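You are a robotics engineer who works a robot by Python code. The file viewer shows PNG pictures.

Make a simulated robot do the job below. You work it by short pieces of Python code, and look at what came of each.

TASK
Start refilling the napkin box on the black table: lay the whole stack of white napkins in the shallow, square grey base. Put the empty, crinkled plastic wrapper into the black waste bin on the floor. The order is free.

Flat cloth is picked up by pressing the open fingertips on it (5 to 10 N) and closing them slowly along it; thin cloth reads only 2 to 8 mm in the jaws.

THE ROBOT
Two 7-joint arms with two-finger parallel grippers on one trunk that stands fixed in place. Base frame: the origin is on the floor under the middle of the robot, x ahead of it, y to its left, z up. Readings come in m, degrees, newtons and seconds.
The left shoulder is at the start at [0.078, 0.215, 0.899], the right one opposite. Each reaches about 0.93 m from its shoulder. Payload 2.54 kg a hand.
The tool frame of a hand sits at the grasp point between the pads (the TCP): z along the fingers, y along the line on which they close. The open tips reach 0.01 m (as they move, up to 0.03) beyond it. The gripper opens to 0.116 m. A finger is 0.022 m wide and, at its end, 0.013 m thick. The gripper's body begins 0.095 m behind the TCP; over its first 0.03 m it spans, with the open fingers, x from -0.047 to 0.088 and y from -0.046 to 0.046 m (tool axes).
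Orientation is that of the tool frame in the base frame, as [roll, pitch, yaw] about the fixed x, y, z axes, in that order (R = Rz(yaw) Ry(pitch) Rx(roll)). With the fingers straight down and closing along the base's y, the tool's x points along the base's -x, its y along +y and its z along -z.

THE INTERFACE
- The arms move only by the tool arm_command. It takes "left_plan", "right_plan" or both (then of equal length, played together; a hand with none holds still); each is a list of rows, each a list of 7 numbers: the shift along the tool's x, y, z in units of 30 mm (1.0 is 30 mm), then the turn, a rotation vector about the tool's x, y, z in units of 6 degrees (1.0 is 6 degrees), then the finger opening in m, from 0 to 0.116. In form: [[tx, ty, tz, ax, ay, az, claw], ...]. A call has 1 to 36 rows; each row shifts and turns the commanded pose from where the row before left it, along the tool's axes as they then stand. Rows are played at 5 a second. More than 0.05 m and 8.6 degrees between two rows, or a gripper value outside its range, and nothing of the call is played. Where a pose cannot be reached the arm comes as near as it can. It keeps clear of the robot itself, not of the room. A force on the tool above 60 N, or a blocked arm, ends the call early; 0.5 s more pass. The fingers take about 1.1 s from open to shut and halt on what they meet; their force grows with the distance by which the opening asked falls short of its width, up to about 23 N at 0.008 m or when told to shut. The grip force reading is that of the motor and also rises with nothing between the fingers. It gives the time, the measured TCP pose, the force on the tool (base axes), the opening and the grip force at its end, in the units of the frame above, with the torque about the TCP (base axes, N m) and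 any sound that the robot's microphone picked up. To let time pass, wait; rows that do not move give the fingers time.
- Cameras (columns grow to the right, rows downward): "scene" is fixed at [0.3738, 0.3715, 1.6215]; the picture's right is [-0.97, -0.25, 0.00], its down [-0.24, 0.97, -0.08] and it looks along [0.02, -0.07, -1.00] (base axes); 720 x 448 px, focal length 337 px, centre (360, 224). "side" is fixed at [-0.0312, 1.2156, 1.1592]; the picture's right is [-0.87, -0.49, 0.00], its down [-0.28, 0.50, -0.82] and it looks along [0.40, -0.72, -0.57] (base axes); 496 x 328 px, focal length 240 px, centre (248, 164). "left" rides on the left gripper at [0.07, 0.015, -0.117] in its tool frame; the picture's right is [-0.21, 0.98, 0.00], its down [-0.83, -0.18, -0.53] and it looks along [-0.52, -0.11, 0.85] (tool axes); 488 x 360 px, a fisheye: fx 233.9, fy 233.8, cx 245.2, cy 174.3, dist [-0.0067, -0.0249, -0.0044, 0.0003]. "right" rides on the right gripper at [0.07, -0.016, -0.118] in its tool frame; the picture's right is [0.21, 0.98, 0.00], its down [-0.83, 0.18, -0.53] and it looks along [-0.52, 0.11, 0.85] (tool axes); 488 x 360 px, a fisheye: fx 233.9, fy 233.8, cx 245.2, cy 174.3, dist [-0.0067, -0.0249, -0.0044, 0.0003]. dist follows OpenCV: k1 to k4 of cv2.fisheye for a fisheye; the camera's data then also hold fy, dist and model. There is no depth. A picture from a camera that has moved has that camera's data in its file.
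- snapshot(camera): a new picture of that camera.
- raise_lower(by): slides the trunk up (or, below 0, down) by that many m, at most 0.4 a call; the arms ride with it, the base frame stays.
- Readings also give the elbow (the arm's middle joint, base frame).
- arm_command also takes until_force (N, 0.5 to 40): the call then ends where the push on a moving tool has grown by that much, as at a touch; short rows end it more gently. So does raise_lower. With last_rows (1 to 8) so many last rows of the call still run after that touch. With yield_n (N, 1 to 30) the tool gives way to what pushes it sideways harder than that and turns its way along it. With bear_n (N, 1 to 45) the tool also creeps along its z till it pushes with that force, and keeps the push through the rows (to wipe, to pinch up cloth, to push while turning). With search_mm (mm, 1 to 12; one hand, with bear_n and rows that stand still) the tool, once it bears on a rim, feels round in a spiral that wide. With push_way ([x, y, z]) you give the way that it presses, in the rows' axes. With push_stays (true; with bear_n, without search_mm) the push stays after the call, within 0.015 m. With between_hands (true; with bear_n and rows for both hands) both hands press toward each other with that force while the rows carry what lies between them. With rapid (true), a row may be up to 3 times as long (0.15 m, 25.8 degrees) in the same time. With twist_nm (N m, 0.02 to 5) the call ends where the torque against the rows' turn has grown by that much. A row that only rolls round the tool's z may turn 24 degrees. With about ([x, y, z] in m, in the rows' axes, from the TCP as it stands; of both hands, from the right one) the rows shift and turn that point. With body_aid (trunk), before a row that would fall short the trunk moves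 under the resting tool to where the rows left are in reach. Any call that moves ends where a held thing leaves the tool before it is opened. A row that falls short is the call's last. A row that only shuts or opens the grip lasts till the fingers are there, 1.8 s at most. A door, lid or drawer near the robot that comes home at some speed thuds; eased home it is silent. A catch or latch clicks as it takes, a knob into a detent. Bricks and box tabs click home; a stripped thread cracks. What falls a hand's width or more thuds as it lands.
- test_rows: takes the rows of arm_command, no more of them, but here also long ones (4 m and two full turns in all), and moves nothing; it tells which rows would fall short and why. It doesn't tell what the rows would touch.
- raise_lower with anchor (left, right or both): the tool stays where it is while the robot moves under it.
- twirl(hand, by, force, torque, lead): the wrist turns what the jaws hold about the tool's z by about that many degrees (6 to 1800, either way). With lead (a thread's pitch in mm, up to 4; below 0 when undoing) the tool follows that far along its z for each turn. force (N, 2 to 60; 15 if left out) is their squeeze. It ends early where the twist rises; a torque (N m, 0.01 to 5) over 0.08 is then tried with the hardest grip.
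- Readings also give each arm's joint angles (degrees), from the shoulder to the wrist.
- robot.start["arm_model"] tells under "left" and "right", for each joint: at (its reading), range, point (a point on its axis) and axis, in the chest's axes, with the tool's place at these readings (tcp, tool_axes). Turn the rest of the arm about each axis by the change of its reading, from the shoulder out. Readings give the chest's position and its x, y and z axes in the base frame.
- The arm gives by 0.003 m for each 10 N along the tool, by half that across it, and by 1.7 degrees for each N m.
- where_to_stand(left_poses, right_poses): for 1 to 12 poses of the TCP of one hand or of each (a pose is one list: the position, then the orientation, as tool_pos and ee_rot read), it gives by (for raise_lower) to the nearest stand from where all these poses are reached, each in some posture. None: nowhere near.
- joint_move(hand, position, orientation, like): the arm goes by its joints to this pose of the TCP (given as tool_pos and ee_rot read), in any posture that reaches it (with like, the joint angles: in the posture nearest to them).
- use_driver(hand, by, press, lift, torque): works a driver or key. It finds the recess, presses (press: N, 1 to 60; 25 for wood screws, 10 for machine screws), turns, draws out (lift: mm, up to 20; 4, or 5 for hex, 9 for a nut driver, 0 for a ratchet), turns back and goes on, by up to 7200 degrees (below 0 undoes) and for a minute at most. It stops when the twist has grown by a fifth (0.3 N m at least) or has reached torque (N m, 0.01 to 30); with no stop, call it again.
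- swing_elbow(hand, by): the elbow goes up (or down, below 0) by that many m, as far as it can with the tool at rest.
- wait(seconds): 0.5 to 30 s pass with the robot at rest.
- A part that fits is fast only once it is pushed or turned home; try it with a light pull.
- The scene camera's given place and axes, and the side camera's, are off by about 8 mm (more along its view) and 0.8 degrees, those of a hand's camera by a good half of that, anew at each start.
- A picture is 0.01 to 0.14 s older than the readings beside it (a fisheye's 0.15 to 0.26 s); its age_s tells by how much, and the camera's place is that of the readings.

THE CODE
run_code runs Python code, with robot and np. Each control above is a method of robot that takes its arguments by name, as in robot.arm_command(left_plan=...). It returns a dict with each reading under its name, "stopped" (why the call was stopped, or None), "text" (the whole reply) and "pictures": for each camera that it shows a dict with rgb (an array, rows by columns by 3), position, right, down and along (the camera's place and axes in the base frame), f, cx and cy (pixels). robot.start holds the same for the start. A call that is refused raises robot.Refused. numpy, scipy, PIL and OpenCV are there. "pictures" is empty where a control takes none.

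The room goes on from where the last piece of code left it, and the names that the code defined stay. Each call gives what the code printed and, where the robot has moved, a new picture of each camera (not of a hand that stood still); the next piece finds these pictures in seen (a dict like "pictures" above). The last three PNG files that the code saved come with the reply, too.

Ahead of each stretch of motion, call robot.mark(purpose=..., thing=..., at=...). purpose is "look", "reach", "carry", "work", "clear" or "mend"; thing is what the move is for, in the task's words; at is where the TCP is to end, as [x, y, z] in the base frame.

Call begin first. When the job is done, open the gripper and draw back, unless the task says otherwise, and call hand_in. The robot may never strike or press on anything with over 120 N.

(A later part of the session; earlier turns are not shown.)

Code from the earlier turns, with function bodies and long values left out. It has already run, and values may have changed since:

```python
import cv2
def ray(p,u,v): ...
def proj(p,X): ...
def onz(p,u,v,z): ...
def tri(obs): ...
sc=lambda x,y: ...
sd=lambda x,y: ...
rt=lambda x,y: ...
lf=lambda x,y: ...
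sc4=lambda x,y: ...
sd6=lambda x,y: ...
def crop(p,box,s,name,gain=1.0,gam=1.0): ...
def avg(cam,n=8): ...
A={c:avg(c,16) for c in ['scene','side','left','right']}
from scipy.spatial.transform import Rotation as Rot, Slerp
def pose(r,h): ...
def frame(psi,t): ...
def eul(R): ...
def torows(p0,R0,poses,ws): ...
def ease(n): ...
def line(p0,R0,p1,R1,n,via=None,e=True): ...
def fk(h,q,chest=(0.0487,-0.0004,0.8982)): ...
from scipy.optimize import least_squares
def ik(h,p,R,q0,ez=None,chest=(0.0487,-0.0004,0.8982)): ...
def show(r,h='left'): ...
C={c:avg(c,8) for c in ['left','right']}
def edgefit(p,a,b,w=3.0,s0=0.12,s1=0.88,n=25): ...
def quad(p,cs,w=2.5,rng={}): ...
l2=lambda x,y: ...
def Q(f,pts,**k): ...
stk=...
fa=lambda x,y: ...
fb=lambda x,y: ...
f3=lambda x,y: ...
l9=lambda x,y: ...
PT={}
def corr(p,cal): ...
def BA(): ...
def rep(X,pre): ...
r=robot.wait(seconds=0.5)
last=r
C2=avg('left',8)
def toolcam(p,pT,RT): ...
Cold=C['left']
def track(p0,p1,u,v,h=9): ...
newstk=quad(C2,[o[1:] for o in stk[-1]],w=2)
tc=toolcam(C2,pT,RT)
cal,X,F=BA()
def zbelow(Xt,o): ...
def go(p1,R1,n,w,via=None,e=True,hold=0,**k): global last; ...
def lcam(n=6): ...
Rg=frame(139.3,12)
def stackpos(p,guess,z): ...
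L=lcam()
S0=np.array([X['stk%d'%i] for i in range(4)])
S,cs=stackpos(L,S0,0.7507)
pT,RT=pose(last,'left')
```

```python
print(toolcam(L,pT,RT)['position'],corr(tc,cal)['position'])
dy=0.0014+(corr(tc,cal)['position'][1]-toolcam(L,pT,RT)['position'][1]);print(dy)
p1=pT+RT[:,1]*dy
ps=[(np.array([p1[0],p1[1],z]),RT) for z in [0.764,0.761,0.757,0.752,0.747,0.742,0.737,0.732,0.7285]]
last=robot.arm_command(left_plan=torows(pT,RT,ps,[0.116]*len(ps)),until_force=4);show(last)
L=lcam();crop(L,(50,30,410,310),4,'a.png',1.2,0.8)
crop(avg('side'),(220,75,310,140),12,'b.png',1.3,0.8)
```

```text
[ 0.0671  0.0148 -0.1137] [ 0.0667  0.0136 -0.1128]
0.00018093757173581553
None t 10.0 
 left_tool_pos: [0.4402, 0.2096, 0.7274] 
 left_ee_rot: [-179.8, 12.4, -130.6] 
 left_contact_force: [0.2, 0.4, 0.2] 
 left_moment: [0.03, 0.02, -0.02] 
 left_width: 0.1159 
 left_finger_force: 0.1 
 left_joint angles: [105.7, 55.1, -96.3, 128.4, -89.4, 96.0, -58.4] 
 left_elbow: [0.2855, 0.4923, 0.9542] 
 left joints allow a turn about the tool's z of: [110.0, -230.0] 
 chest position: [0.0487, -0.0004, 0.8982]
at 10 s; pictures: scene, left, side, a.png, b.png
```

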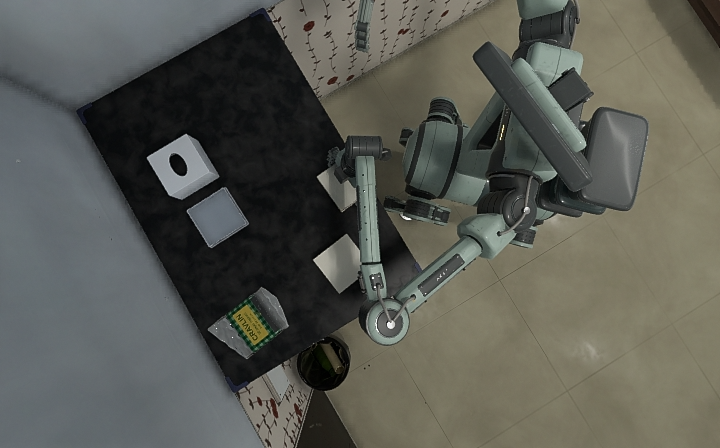

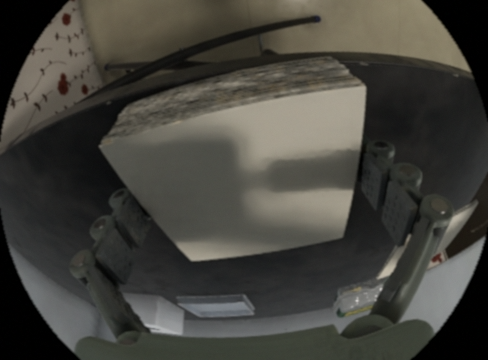

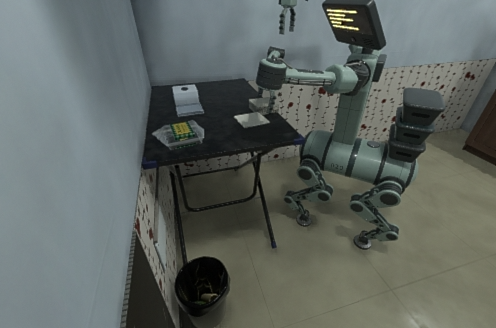

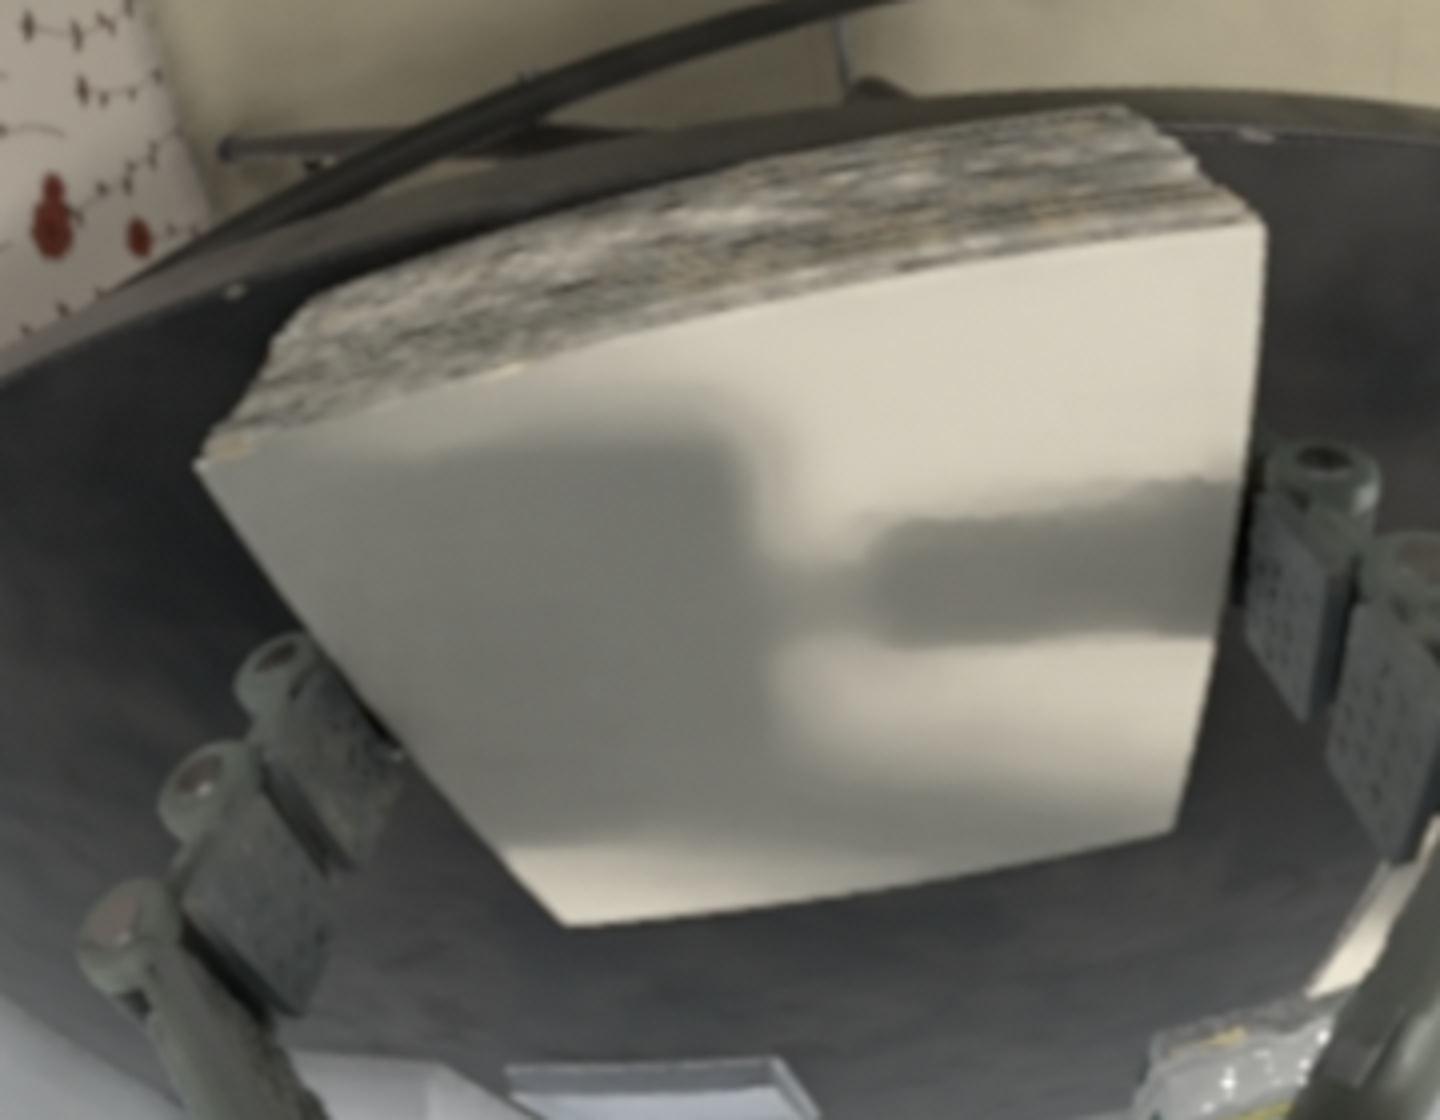

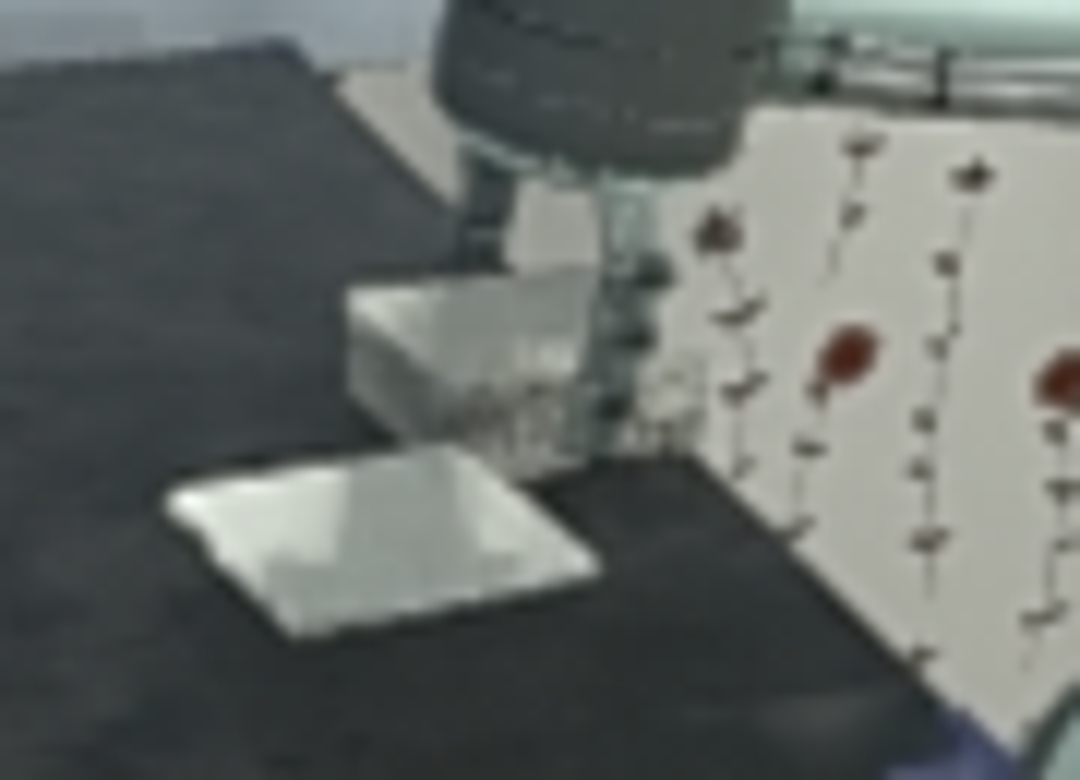

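```python
Lgrasp=L;pg,Rgr=pose(last,'left')
last=robot.arm_command(left_plan=[[0,0,0,0,0,0,0.102]]*3);show(last)
if last['left_finger_force']>8:
    robot.mark(purpose='carry',thing='stack of white napkins',at=[0.7493,0.3813,0.737])
    pT,RT=pose(last,'left')
    go(pT+[0.004,0.002,0.05],RT,5,0.102,via=[pT+[0,0,0.03]],hold=2)
L=lcam();crop(L,(50,30,410,310),4,'a.png',1.2,0.8)
crop(avg('side'),(220,75,310,140),12,'b.png',1.3,0.8)
```

```text
None t 11.4 
 left_tool_pos: [0.4393, 0.2096, 0.7295] 
 left_ee_rot: [-180.0, 12.4, -130.7] 
 left_contact_force: [-1.7, 0.7, 4.1] 
 left_mean force: [-1.05, 0.46, 2.16] 
 left_moment: [0.04, 0.13, -0.01] 
 left_width: 0.1039 
 left_finger_force: 4.6 
 left_joint angles: [105.8, 55.1, -96.2, 128.3, -89.1, 96.3, -58.4] 
 left_elbow: [0.288, 0.4918, 0.9567] 
 left joints allow a turn about the tool's z of: [110.0, -230.0] 
 chest position: [0.0485, -0.0004, 0.8982]
at 11 s; pictures: scene, left, side, a.png, b.png
```

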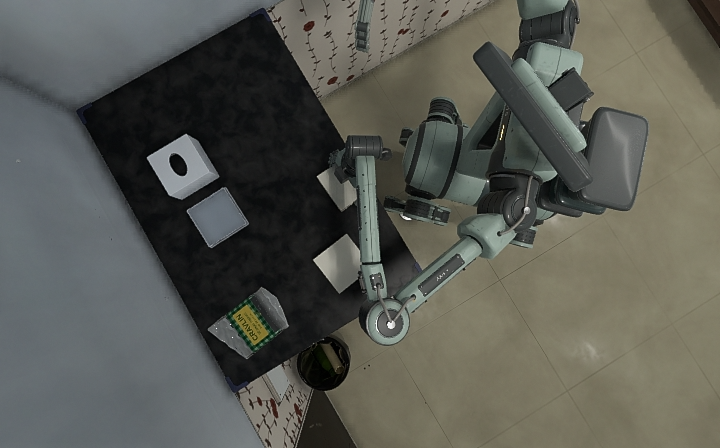

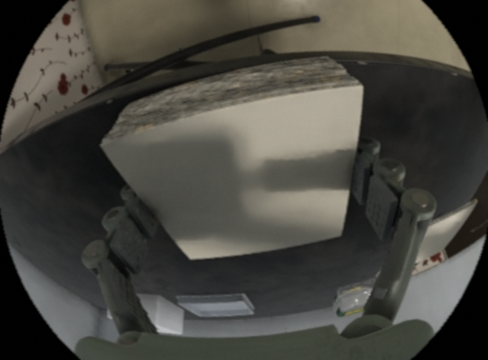

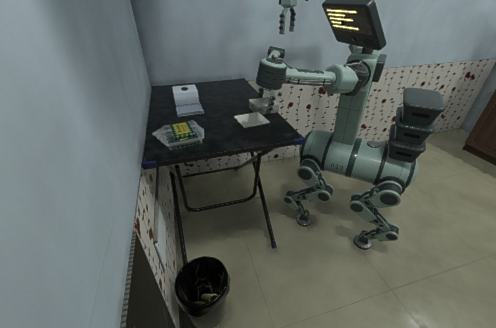

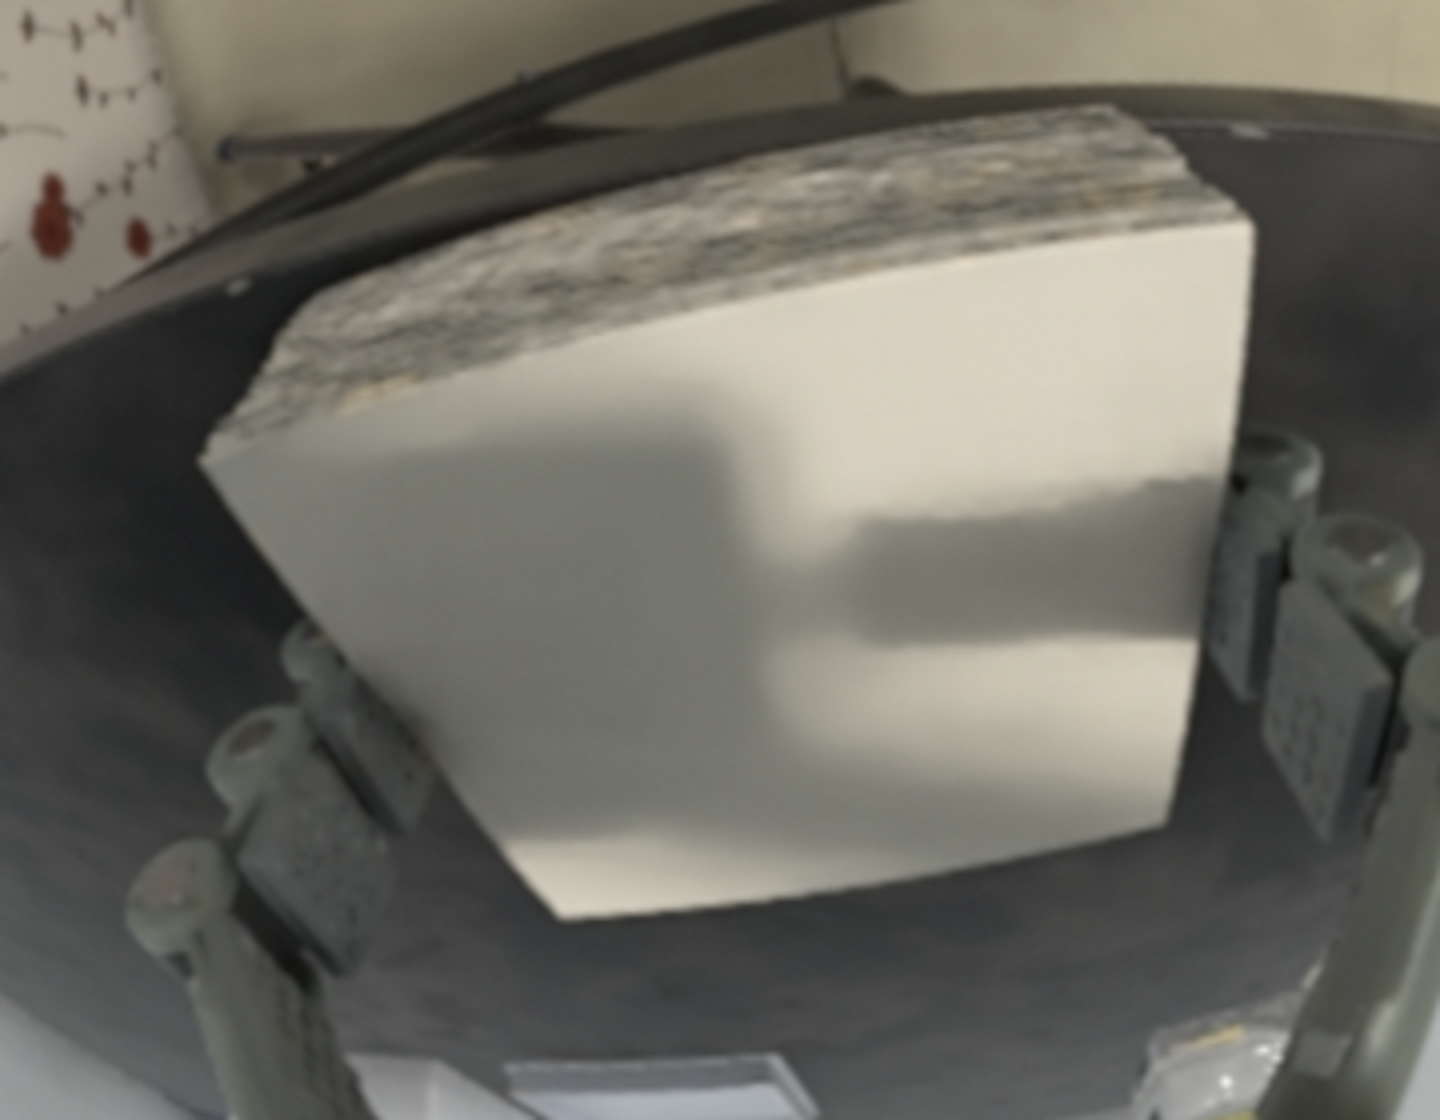

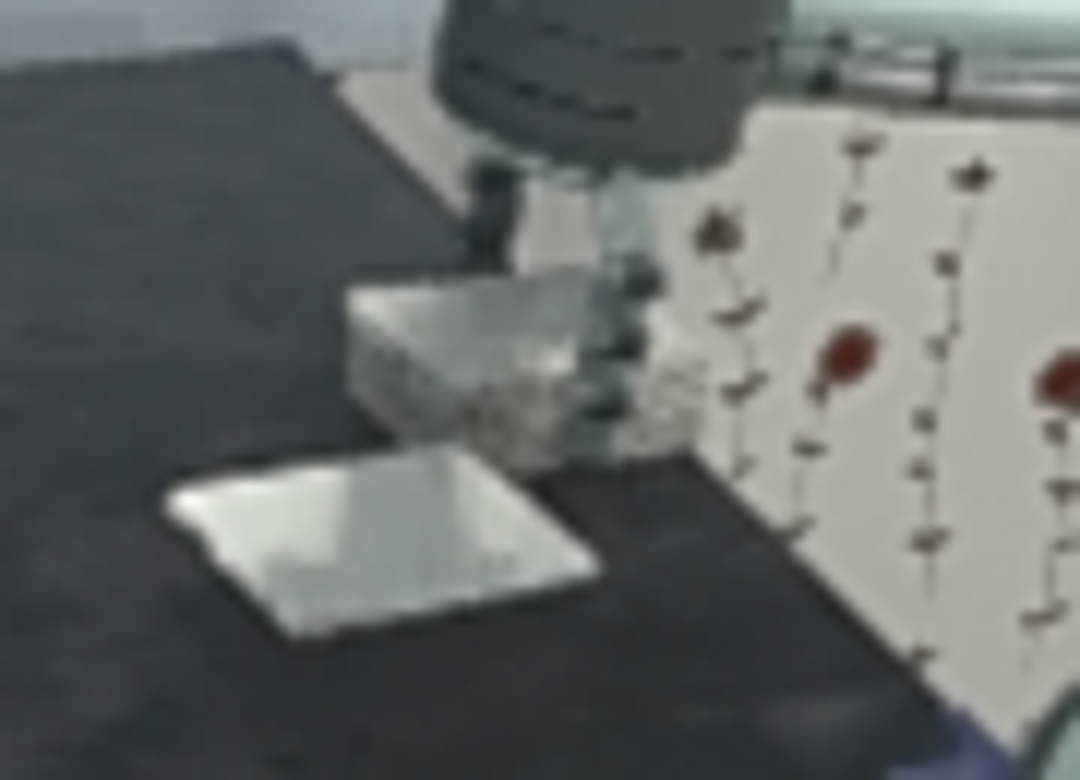

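```python
robot.mark(purpose='carry',thing='stack of white napkins',at=[0.7493,0.3813,0.743])
pT,RT=pose(last,'left');pg,Rgr=pT,RT
ps=[(pT+[0,0,0.001],RT),(pT+[0,0,0.002],RT),(pT+[0,0,0.003],RT)]+line(pT+[0,0,0.003],RT,pT+[0.012,0.004,0.06],RT,6,via=[pT+[0,0,0.04]])
last=robot.arm_command(left_plan=torows(pT,RT,ps,[0.097]*len(ps)));show(last)
L=lcam();crop(L,(50,0,410,310),4,'a.png',1.2,0.8)
crop(avg('side'),(220,75,310,140),12,'b.png',1.3,0.8)
```

```text
None t 13.7 
 left_tool_pos: [0.4517, 0.2131, 0.7875] 
 left_ee_rot: [-179.9, 12.2, -130.3] 
 left_contact_force: [0.7, 0.2, -0.9] 
 left_moment: [-0.05, 0.01, -0.01] 
 left_width: 0.1 
 left_finger_force: 9.9 
 left_joint angles: [111.4, 54.1, -92.6, 123.3, -82.2, 101.2, -62.1] 
 left_elbow: [0.2837, 0.4883, 0.9778] 
 left joints allow a turn about the tool's z of: [110.0, -230.0] 
 chest position: [0.0487, -0.0004, 0.8985]
at 14 s; pictures: scene, left, side, a.png, b.png
```

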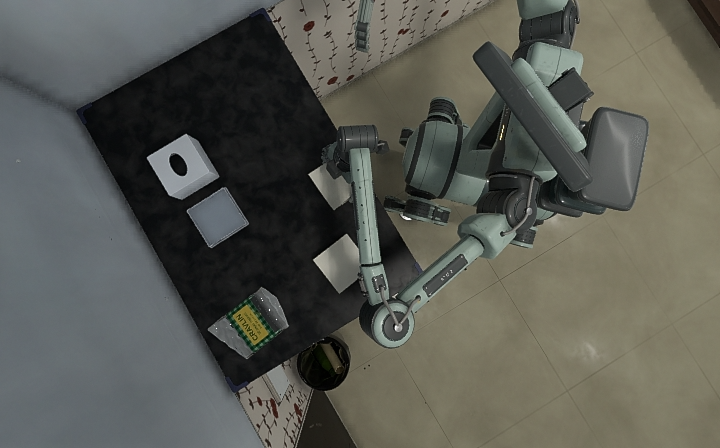

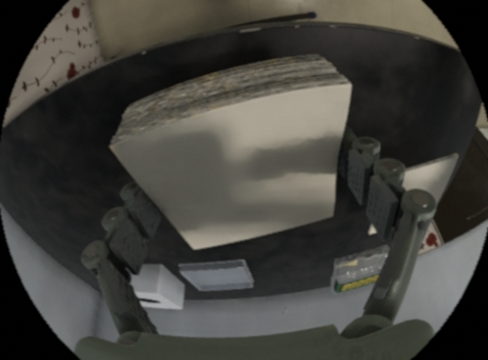

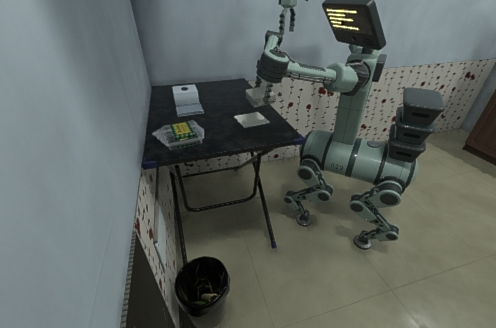

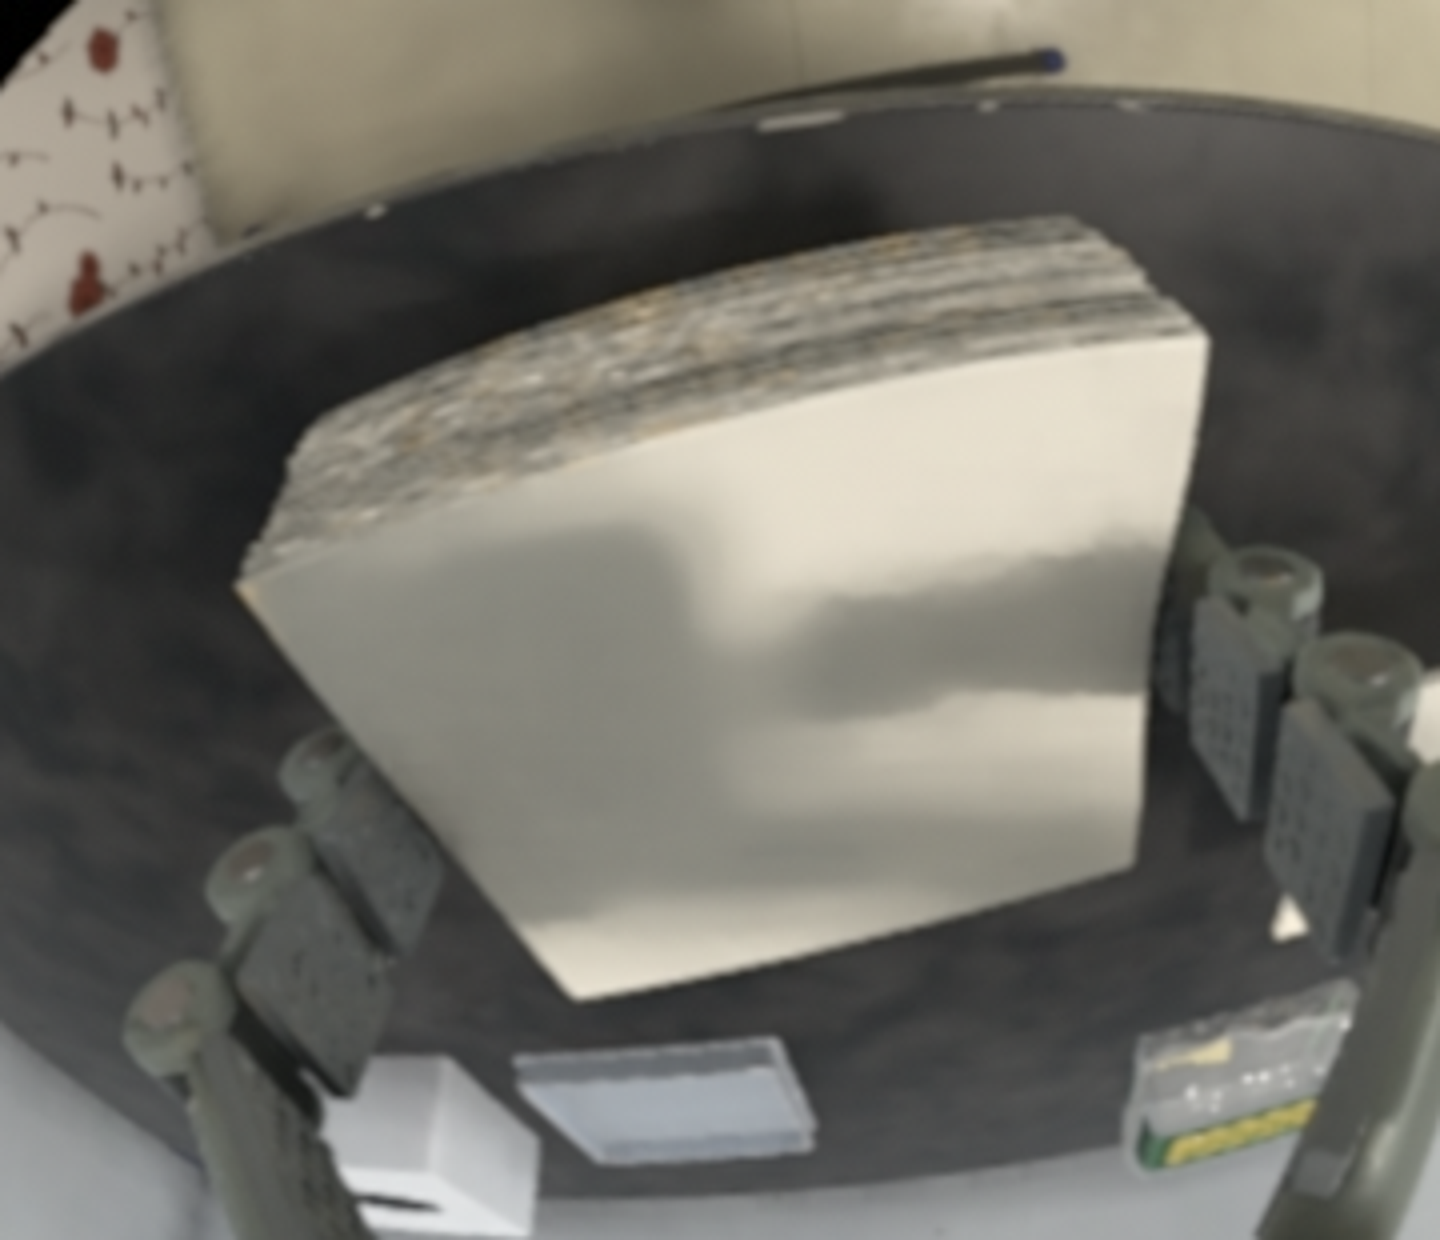

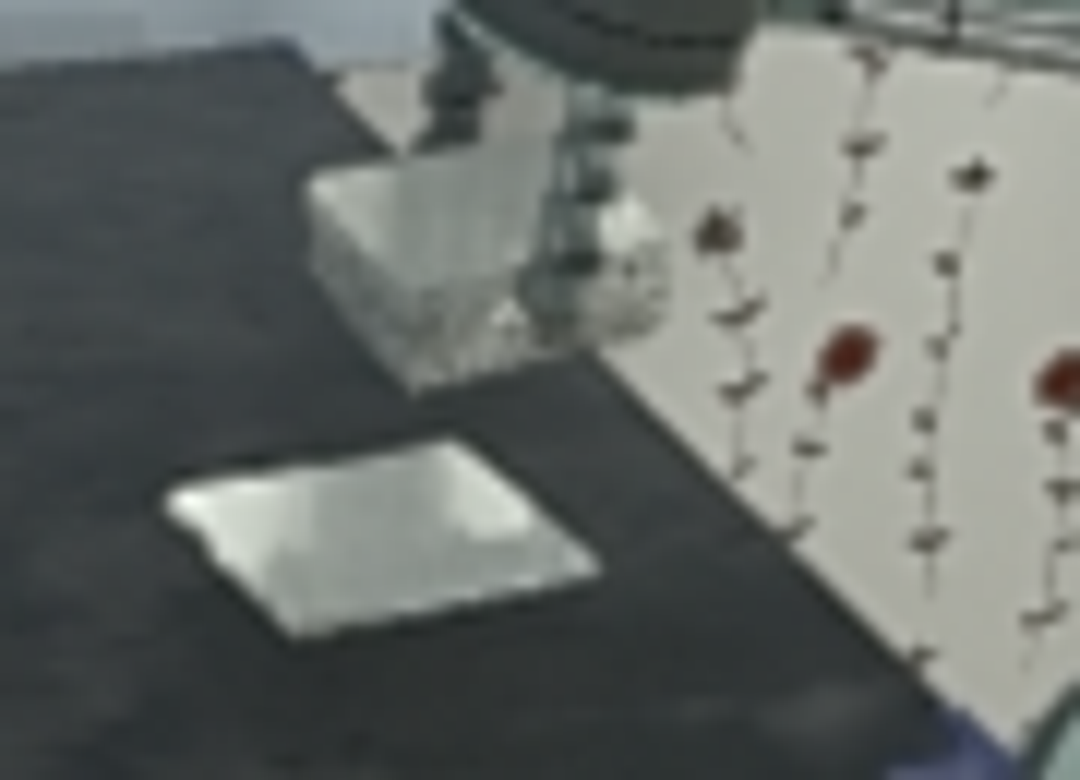

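```python
def cam(c,n=6):
    p=avg(c,n);p['name']=c;return corr(p,cal)
pT,RT=pose(last,'left');Llift=L
Rr=cam('right');Sc=cam('scene');Sd=cam('side')
uv=[(50+x/4,y/4) for x,y in [(232,588),(1211,340),(1135,866),(577,1002)]]
def pnp(p,uv,c0,yaw0,a=0.1105):
    M=np.array([[-1,-1,0],[-1,1,0],[1,1,0],[1,-1,0]])*a/2
    W=lambda x:Rot.from_euler('xyz',x[3:],degrees=True).apply(M)+x[:3]
    s=least_squares(lambda x:np.concatenate([proj(p,w)-u for w,u in zip(W(x),uv)]),[*c0,0,0,yaw0],x_scale=[.001]*3+[1]*3)
    return s.x,W(s.x),s.fun
x,W,f=pnp(L,uv,pT+[0,0,0.02],49);print(x,x[:3]-pT,W,f)
uv0=[(50+x/4,30+y/4) for x,y in [(192,466),(1268,226),(1175,830),(563,927)]]
print(pnp(Lgrasp,uv0,pT+[0,0,0.02],49))
crop(Rr,(335,70,425,160),12,'a.png',1.3,0.8)
crop(Sc,(295,140,375,220),12,'b.png',1.3,0.8)
for w in W: print((proj(Rr,w)-[335,70])*12,(proj(Sc,w)-[295,140])*12,(proj(Sd,w)-[220,75])*12)
```

```text
[ 0.4553  0.2202  0.7986 -4.9762  4.5084 48.852 ] [0.0036 0.0071 0.0111] [[0.4608 0.1428 0.8077]
 [0.3774 0.2147 0.7981]
 [0.4499 0.2976 0.7895]
 [0.5333 0.2258 0.799 ]] [ 0.4436  0.5892  0.2744 -0.8564 -0.683   0.8283 -0.104  -0.5135]
(array([ 0.4423,  0.2109,  0.7522, -0.0211,  0.2393, 49.239 ]), array([[0.4481, 0.133 , 0.7525],
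       [0.3644, 0.2051, 0.7525],
       [0.4366, 0.2888, 0.752 ],
       [0.5203, 0.2166, 0.752 ]]), array([-0.0495,  0.0632,  0.2004, -0.3425, -0.9003,  0.3942,  0.7325, -0.0569]))
[343.0101 719.0027] [584.785  109.8233] [556.3478 124.2727]
[872.4399 331.3687] [891.9899 553.9485] [674.801  233.7025]
[997.2567 876.1484] [452.8308 860.4278] [400.1743 292.3257]
[ 533.9521 1236.6152] [144.5726 419.2565] [298.1846 176.3268]
at 14 s; pictures: a.png, b.png
```

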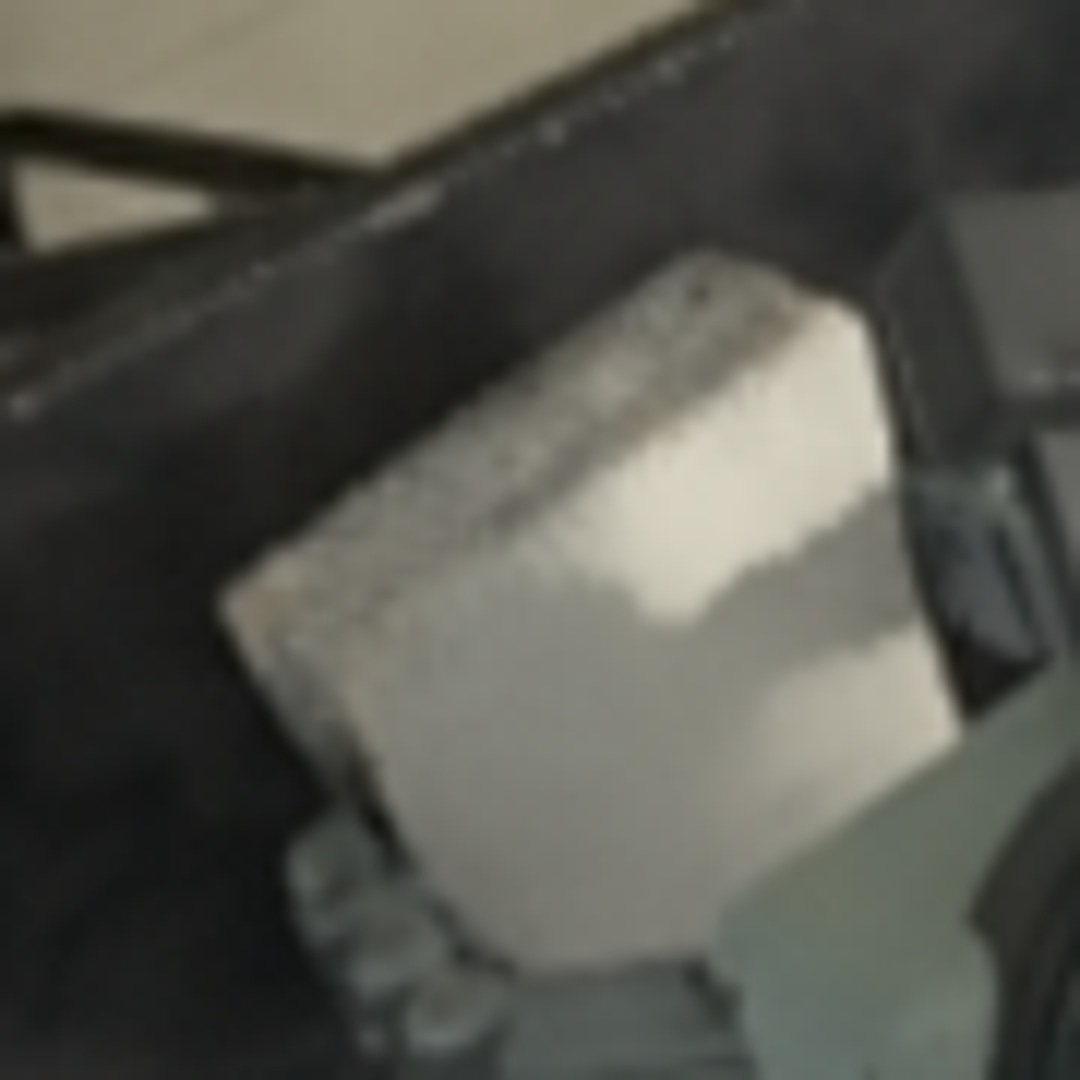

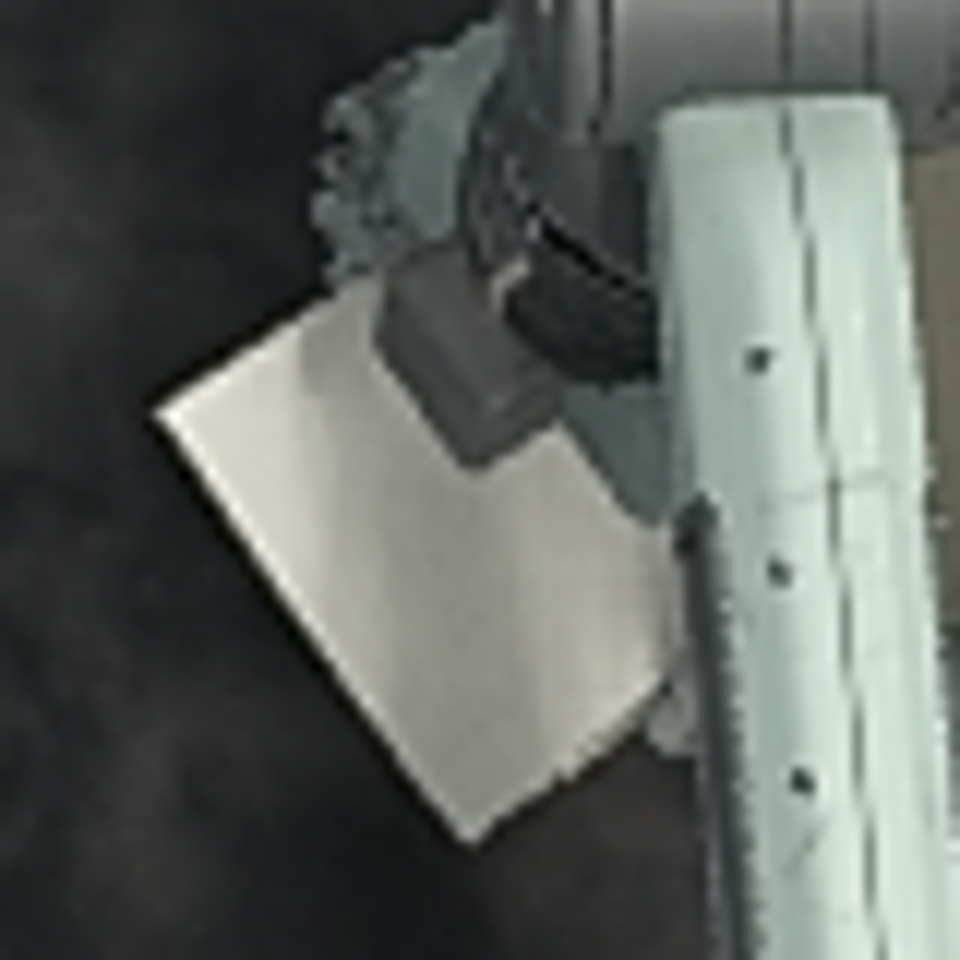

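```python
r12=lambda x,y:(Rr,335+x/12,70+y/12);s12=lambda x,y:(Sc,295+x/12,140+y/12);d12=lambda x,y:(Sd,220+x/12,75+y/12)
T=[tri([(L,*uv[0]),r12(335,685),d12(560,130)]),tri([(L,*uv[1]),r12(865,315),d12(668,235)]),tri([(L,*uv[2]),s12(468,850),d12(410,290)]),tri([(L,*uv[3]),s12(148,412),d12(303,182)])]
for t in T:print(t)
W2=(W+np.array([t[0] for t in T]))/2
n=np.linalg.svd(W2-W2.mean(0))[2][-1];n*=np.sign(n[2]);print(n)
bot=W2.mean(0)-n*0.04; bot_t=RT.T@(bot-pT)
ax=np.cross(n,[0,0,1]);Rl=Rot.from_rotvec(ax*0.85).as_matrix()
Rb=Rot.from_euler('z',47.1-48.9,degrees=True).as_matrix()@Rl@RT
pb=np.array([0.7493,0.3813,0.7265+0.02])-Rb@bot_t
print(bot-pT,pb,eul(Rb),ik('left',pb,Rb,np.array([107,27,-119,35,-73,83,-128.]),0.98))
rows=torows(pT,RT,line(pT,RT,pb,Rb,16,via=[(pT+pb)/2+[0.03,0.02,0.025]]),[0.097]*16)
tr=robot.test_rows(left_plan=rows);print(tr['text'])
if 'every row' in tr['text']:
    last=robot.arm_command(left_plan=rows+[[0,0,0,0,0,0,0.097]]*2);show(last)
    L=lcam();crop(L,(50,0,410,310),4,'a.png',1.2,0.8)
    Sd=cam('side');crop(Sd,(155,65,235,130),14,'b.png',1.3,0.8)
    Sc=cam('scene');crop(Sc,(170,170,260,260),12,'c.png',1.3,0.8)
```

```text
(array([0.459 , 0.142 , 0.8061]), [[1.1, -5.1], [0.2, 1.4], [0.1, -0.1]])
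(array([0.3777, 0.215 , 0.797 ]), [[-0.9, -1.1], [0.3, 1.4], [0.5, 0.1]])
(array([0.4475, 0.295 , 0.7904]), [[0.2, -0.8], [-0.1, 0.0], [-0.0, -0.1]])
(array([0.5325, 0.2249, 0.7984]), [[-0.6, -1.9], [0.1, 0.4], [-0.2, -0.4]])
[-0.0145  0.1083  0.994 ]
[ 0.0036  0.0023 -0.029 ] [0.7459 0.3765 0.7752] [ 175.9999   15.7318 -133.0904] (array([ 106.4372,   30.4146, -109.2423,   45.2218,  -88.0913,   88.0322, -119.8154]), np.float64(3.354736268282244e-13), array([[0.0787, 0.1502, 0.8982],
       [0.0787, 0.2146, 0.8982],
       [0.1656, 0.2677, 0.9238],
       [0.3792, 0.3755, 0.98  ],
       [0.4891, 0.37  , 0.9907],
       [0.7144, 0.3188, 1.0008],
       [0.7218, 0.3323, 0.948 ]]))
every row is in reach
None t 17.4 
 left_tool_pos: [0.7454, 0.3758, 0.776] 
 left_ee_rot: [175.8, 15.7, -133.0] 
 left_contact_force: [0.7, 0.5, -0.3] 
 left_mean force: [0.51, 0.19, -0.32] 
 left_moment: [-0.01, 0.03, -0.01] 
 left_width: 0.1 
 left_finger_force: 9.7 
 left_joint angles: [101.9, 31.2, -97.4, 45.1, -97.7, 92.1, -119.9] 
 left_elbow: [0.3814, 0.3776, 0.9611] 
 left joints allow a turn about the tool's z of: [50.0, -290.0] 
 chest position: [0.0471, 0.0005, 0.8998]
at 17 s; pictures: scene, left, side, a.png, b.png, c.png
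```

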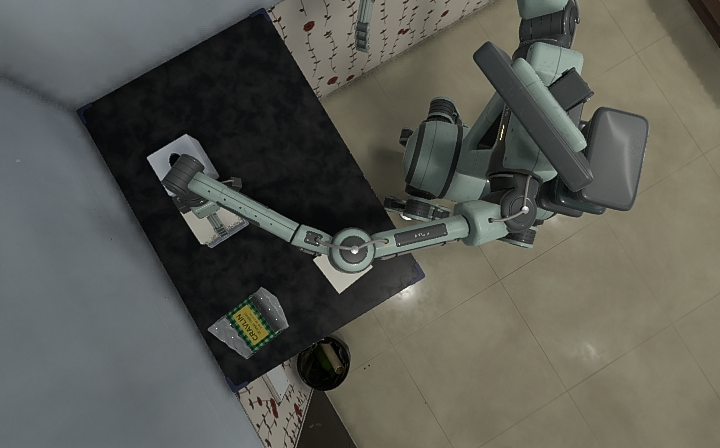

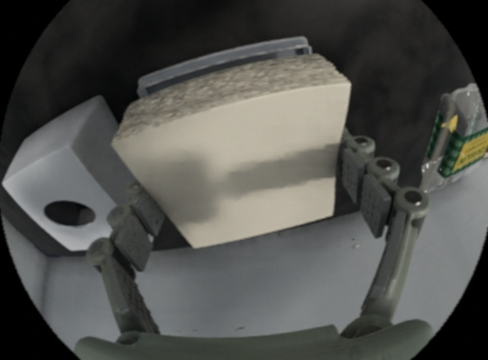

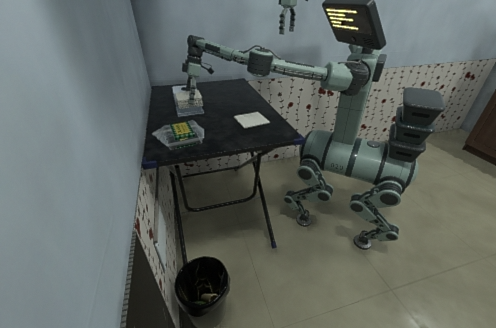

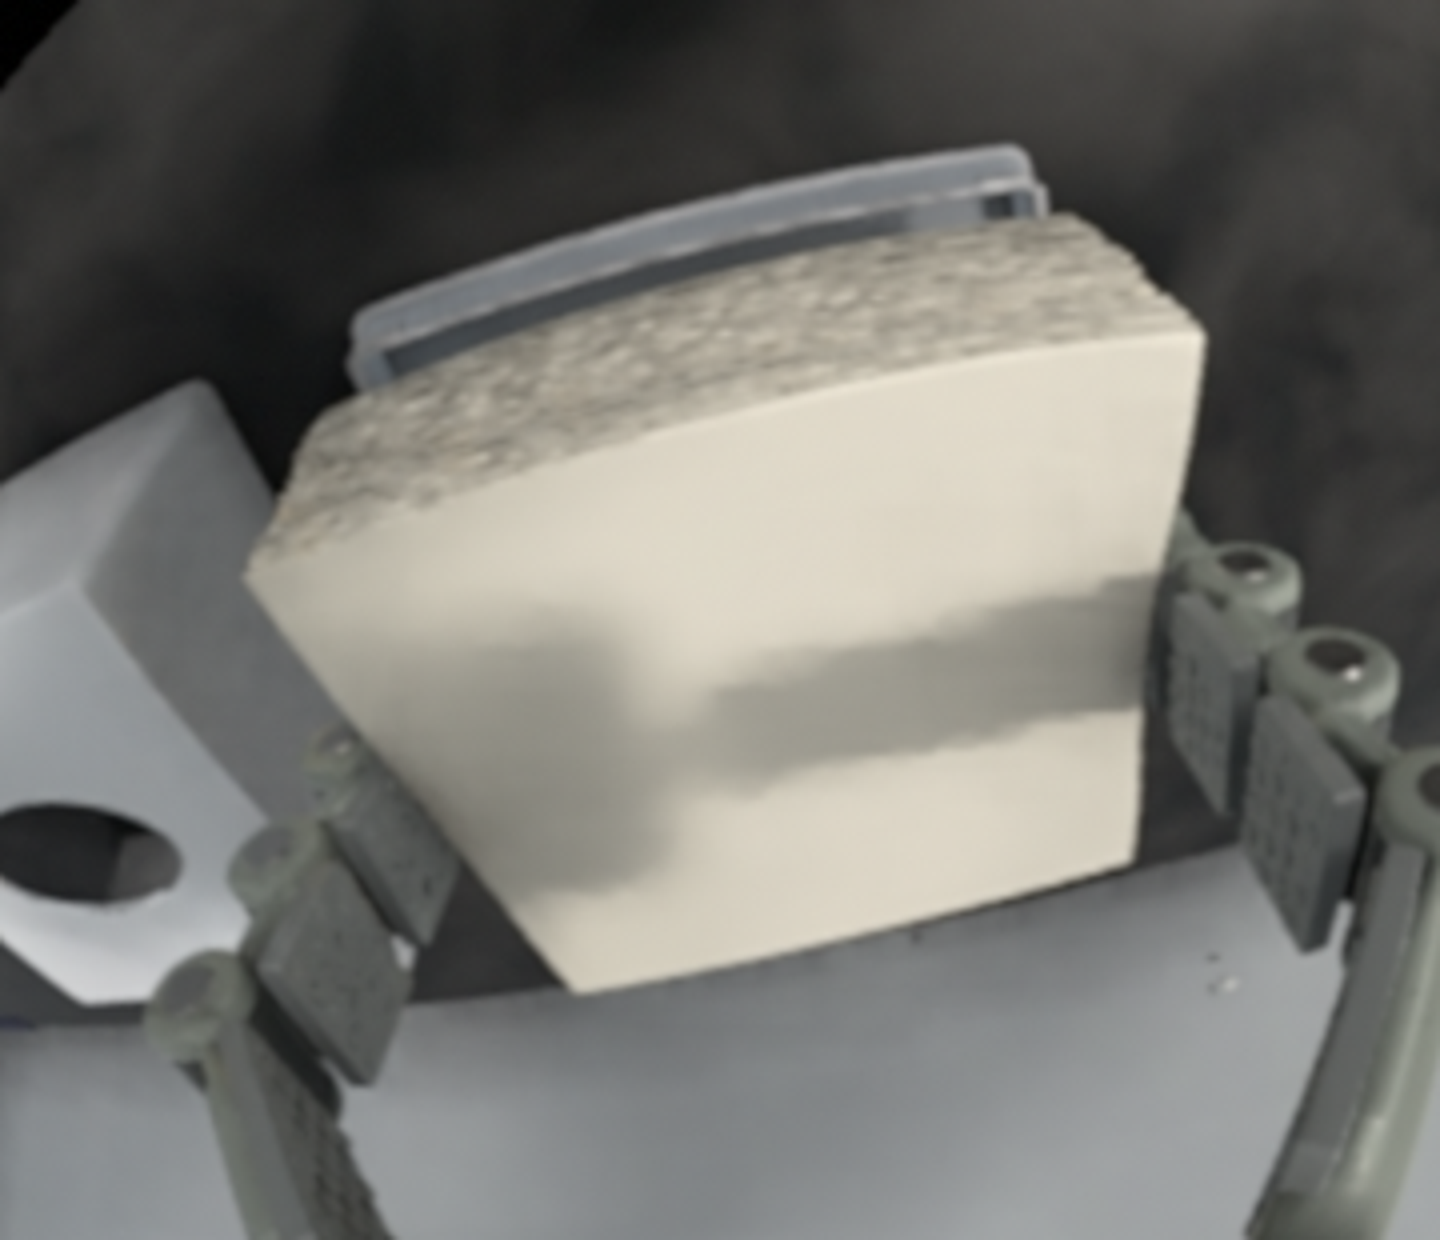

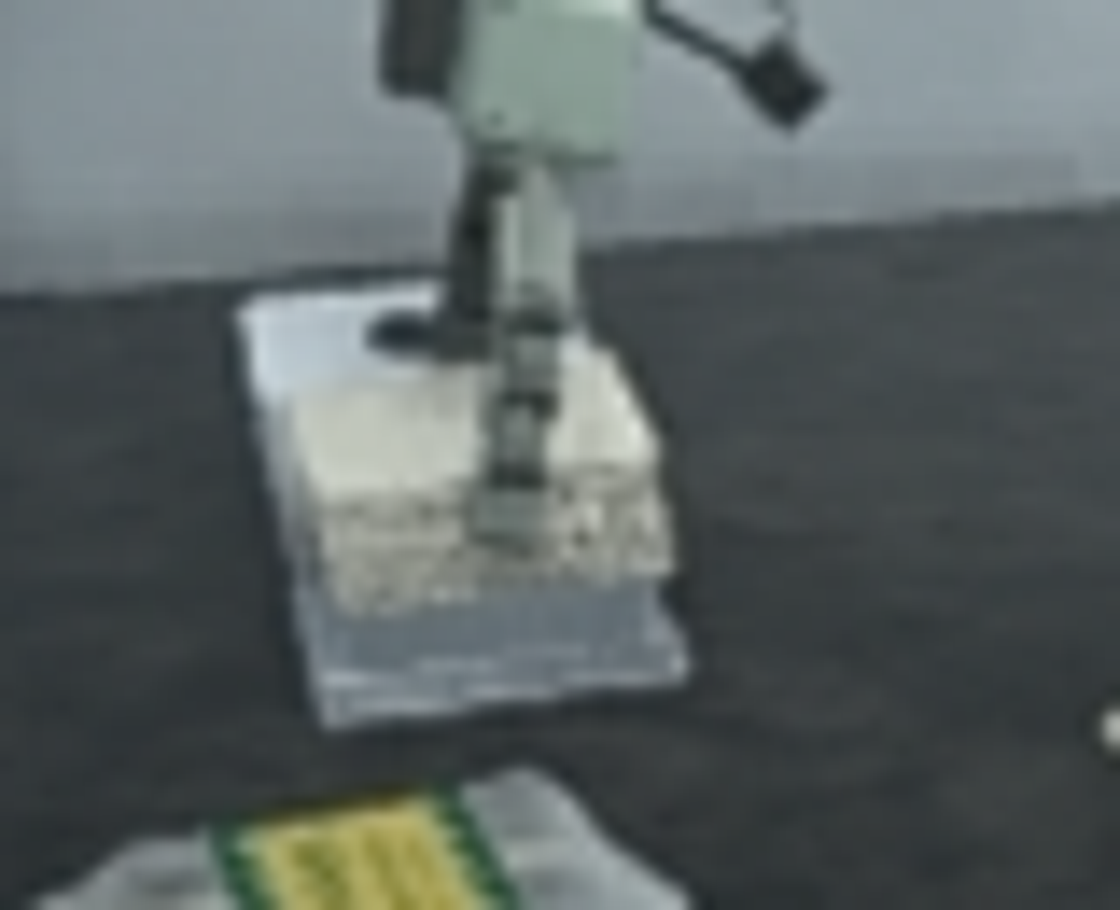

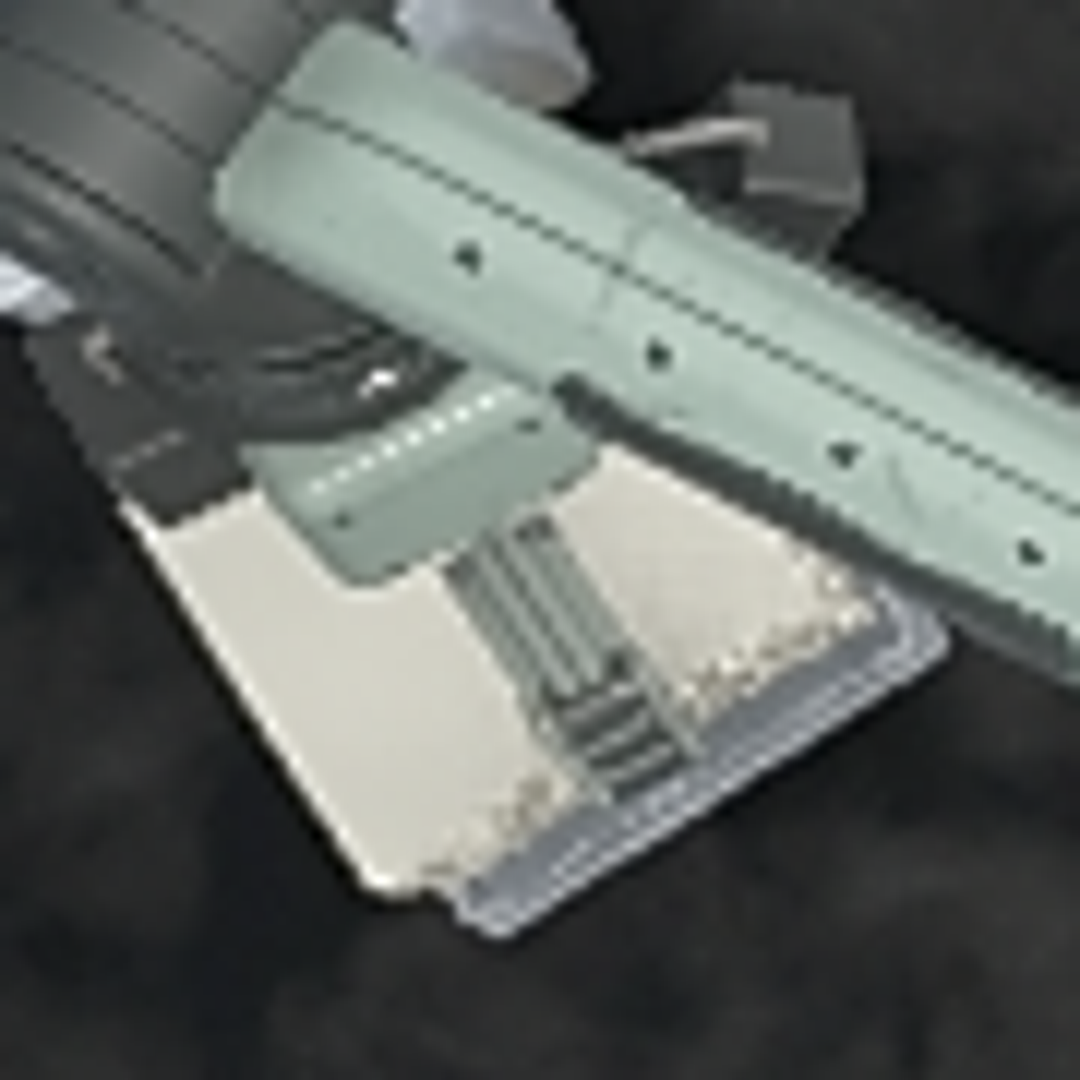

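```python
Lhov=L;pT,RT=pose(last,'left')
u_=np.array([np.cos(np.radians(47.1)),np.sin(np.radians(47.1)),0]);v_=np.array([-u_[1],u_[0],0]);c_=np.array([0.7493,0.3813,0])
loc=lambda X:np.array([(X-c_)@u_,(X-c_)@v_,X[2]])
l4=lambda x,y:(L,50+x/4,y/4)
uv=[l4(*a)[1:] for a in [(241,577),(1206,336),(1135,861),(576,997)]]
x,W,f=pnp(L,uv,pT+[0,0,0.02],47);print(x,np.array([loc(w) for w in W]))
for z in (0.724,0.7265,0.729):print('rim',loc(onz(*l4(347,360),z)),loc(onz(*l4(1047,180),z)))
for z in (0.744,0.747,0.75):print('bot',loc(onz(*l4(320,412),z)),loc(onz(*l4(1070,211),z)),loc(onz(*l4(690,279),z)))
d14=lambda x,y:(Sd,155+x/14,65+y/14);s12=lambda x,y:(Sc,170+x/12,170+y/12)
for nm,o in [('bot1',[l4(1070,211),d14(675,572),s12(880,615)]),('rim1',[l4(1047,180),d14(682,640),s12(912,640)]),('top1',[l4(1206,336),d14(664,458)]),('top2',[l4(1135,861),d14(322,500),s12(372,900)]),('bot2',[d14(340,615),s12(447,888)]),('rim2',[d14(318,682),s12(470,932)])]:
    t=tri(o);print(nm,loc(t[0]),t[1])
crop(L,(105,60,185,150),12,'a.png',1.2,0.8)
crop(L,(280,20,360,100),12,'b.png',1.2,0.8)
crop(L,(400,70,488,210),9,'c.png',1.2,0.8)
```

```text
[ 0.7506  0.382   0.786  -0.9     0.649  47.1086] [[-0.0538 -0.0557  0.7875]
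 [-0.0538  0.0548  0.7858]
 [ 0.0567  0.0548  0.7845]
 [ 0.0567 -0.0557  0.7862]]
rim [-0.0519 -0.06    0.724 ] [-0.0526  0.0597  0.724 ]
rim [-0.0527 -0.0589  0.7265] [-0.0534  0.0588  0.7265]
rim [-0.0536 -0.0577  0.729 ] [-0.0543  0.0578  0.729 ]
bot [-0.0523 -0.0588  0.744 ] [-0.054   0.0555  0.744 ] [-0.0543  0.0001  0.744 ]
bot [-0.0535 -0.0573  0.747 ] [-0.0551  0.0543  0.747 ] [-0.0555  0.0002  0.747 ]
bot [-0.0546 -0.0557  0.75  ] [-0.0562  0.0531  0.75  ] [-0.0566  0.0003  0.75  ]
bot1 [-0.0567  0.0535  0.7464] [[-1.8, -2.8], [-0.3, -0.2], [0.1, 0.5]]
rim1 [-0.0552  0.0577  0.725 ] [[-2.6, -2.9], [-0.4, -0.3], [0.4, 0.7]]
top1 [-0.0559  0.0549  0.7853] [[0.4, -5.7], [-0.6, -0.2]]
top2 [0.0513 0.0553 0.7847] [[0.4, -2.6], [-0.4, -0.4], [0.1, -0.1]]
bot2 [0.0513 0.0518 0.7439] [[-0.2, -0.1], [0.3, -0.1]]
rim2 [0.0606 0.0576 0.724 ] [[0.1, 0.0], [-0.2, 0.1]]
at 17 s; pictures: a.png, b.png, c.png
```

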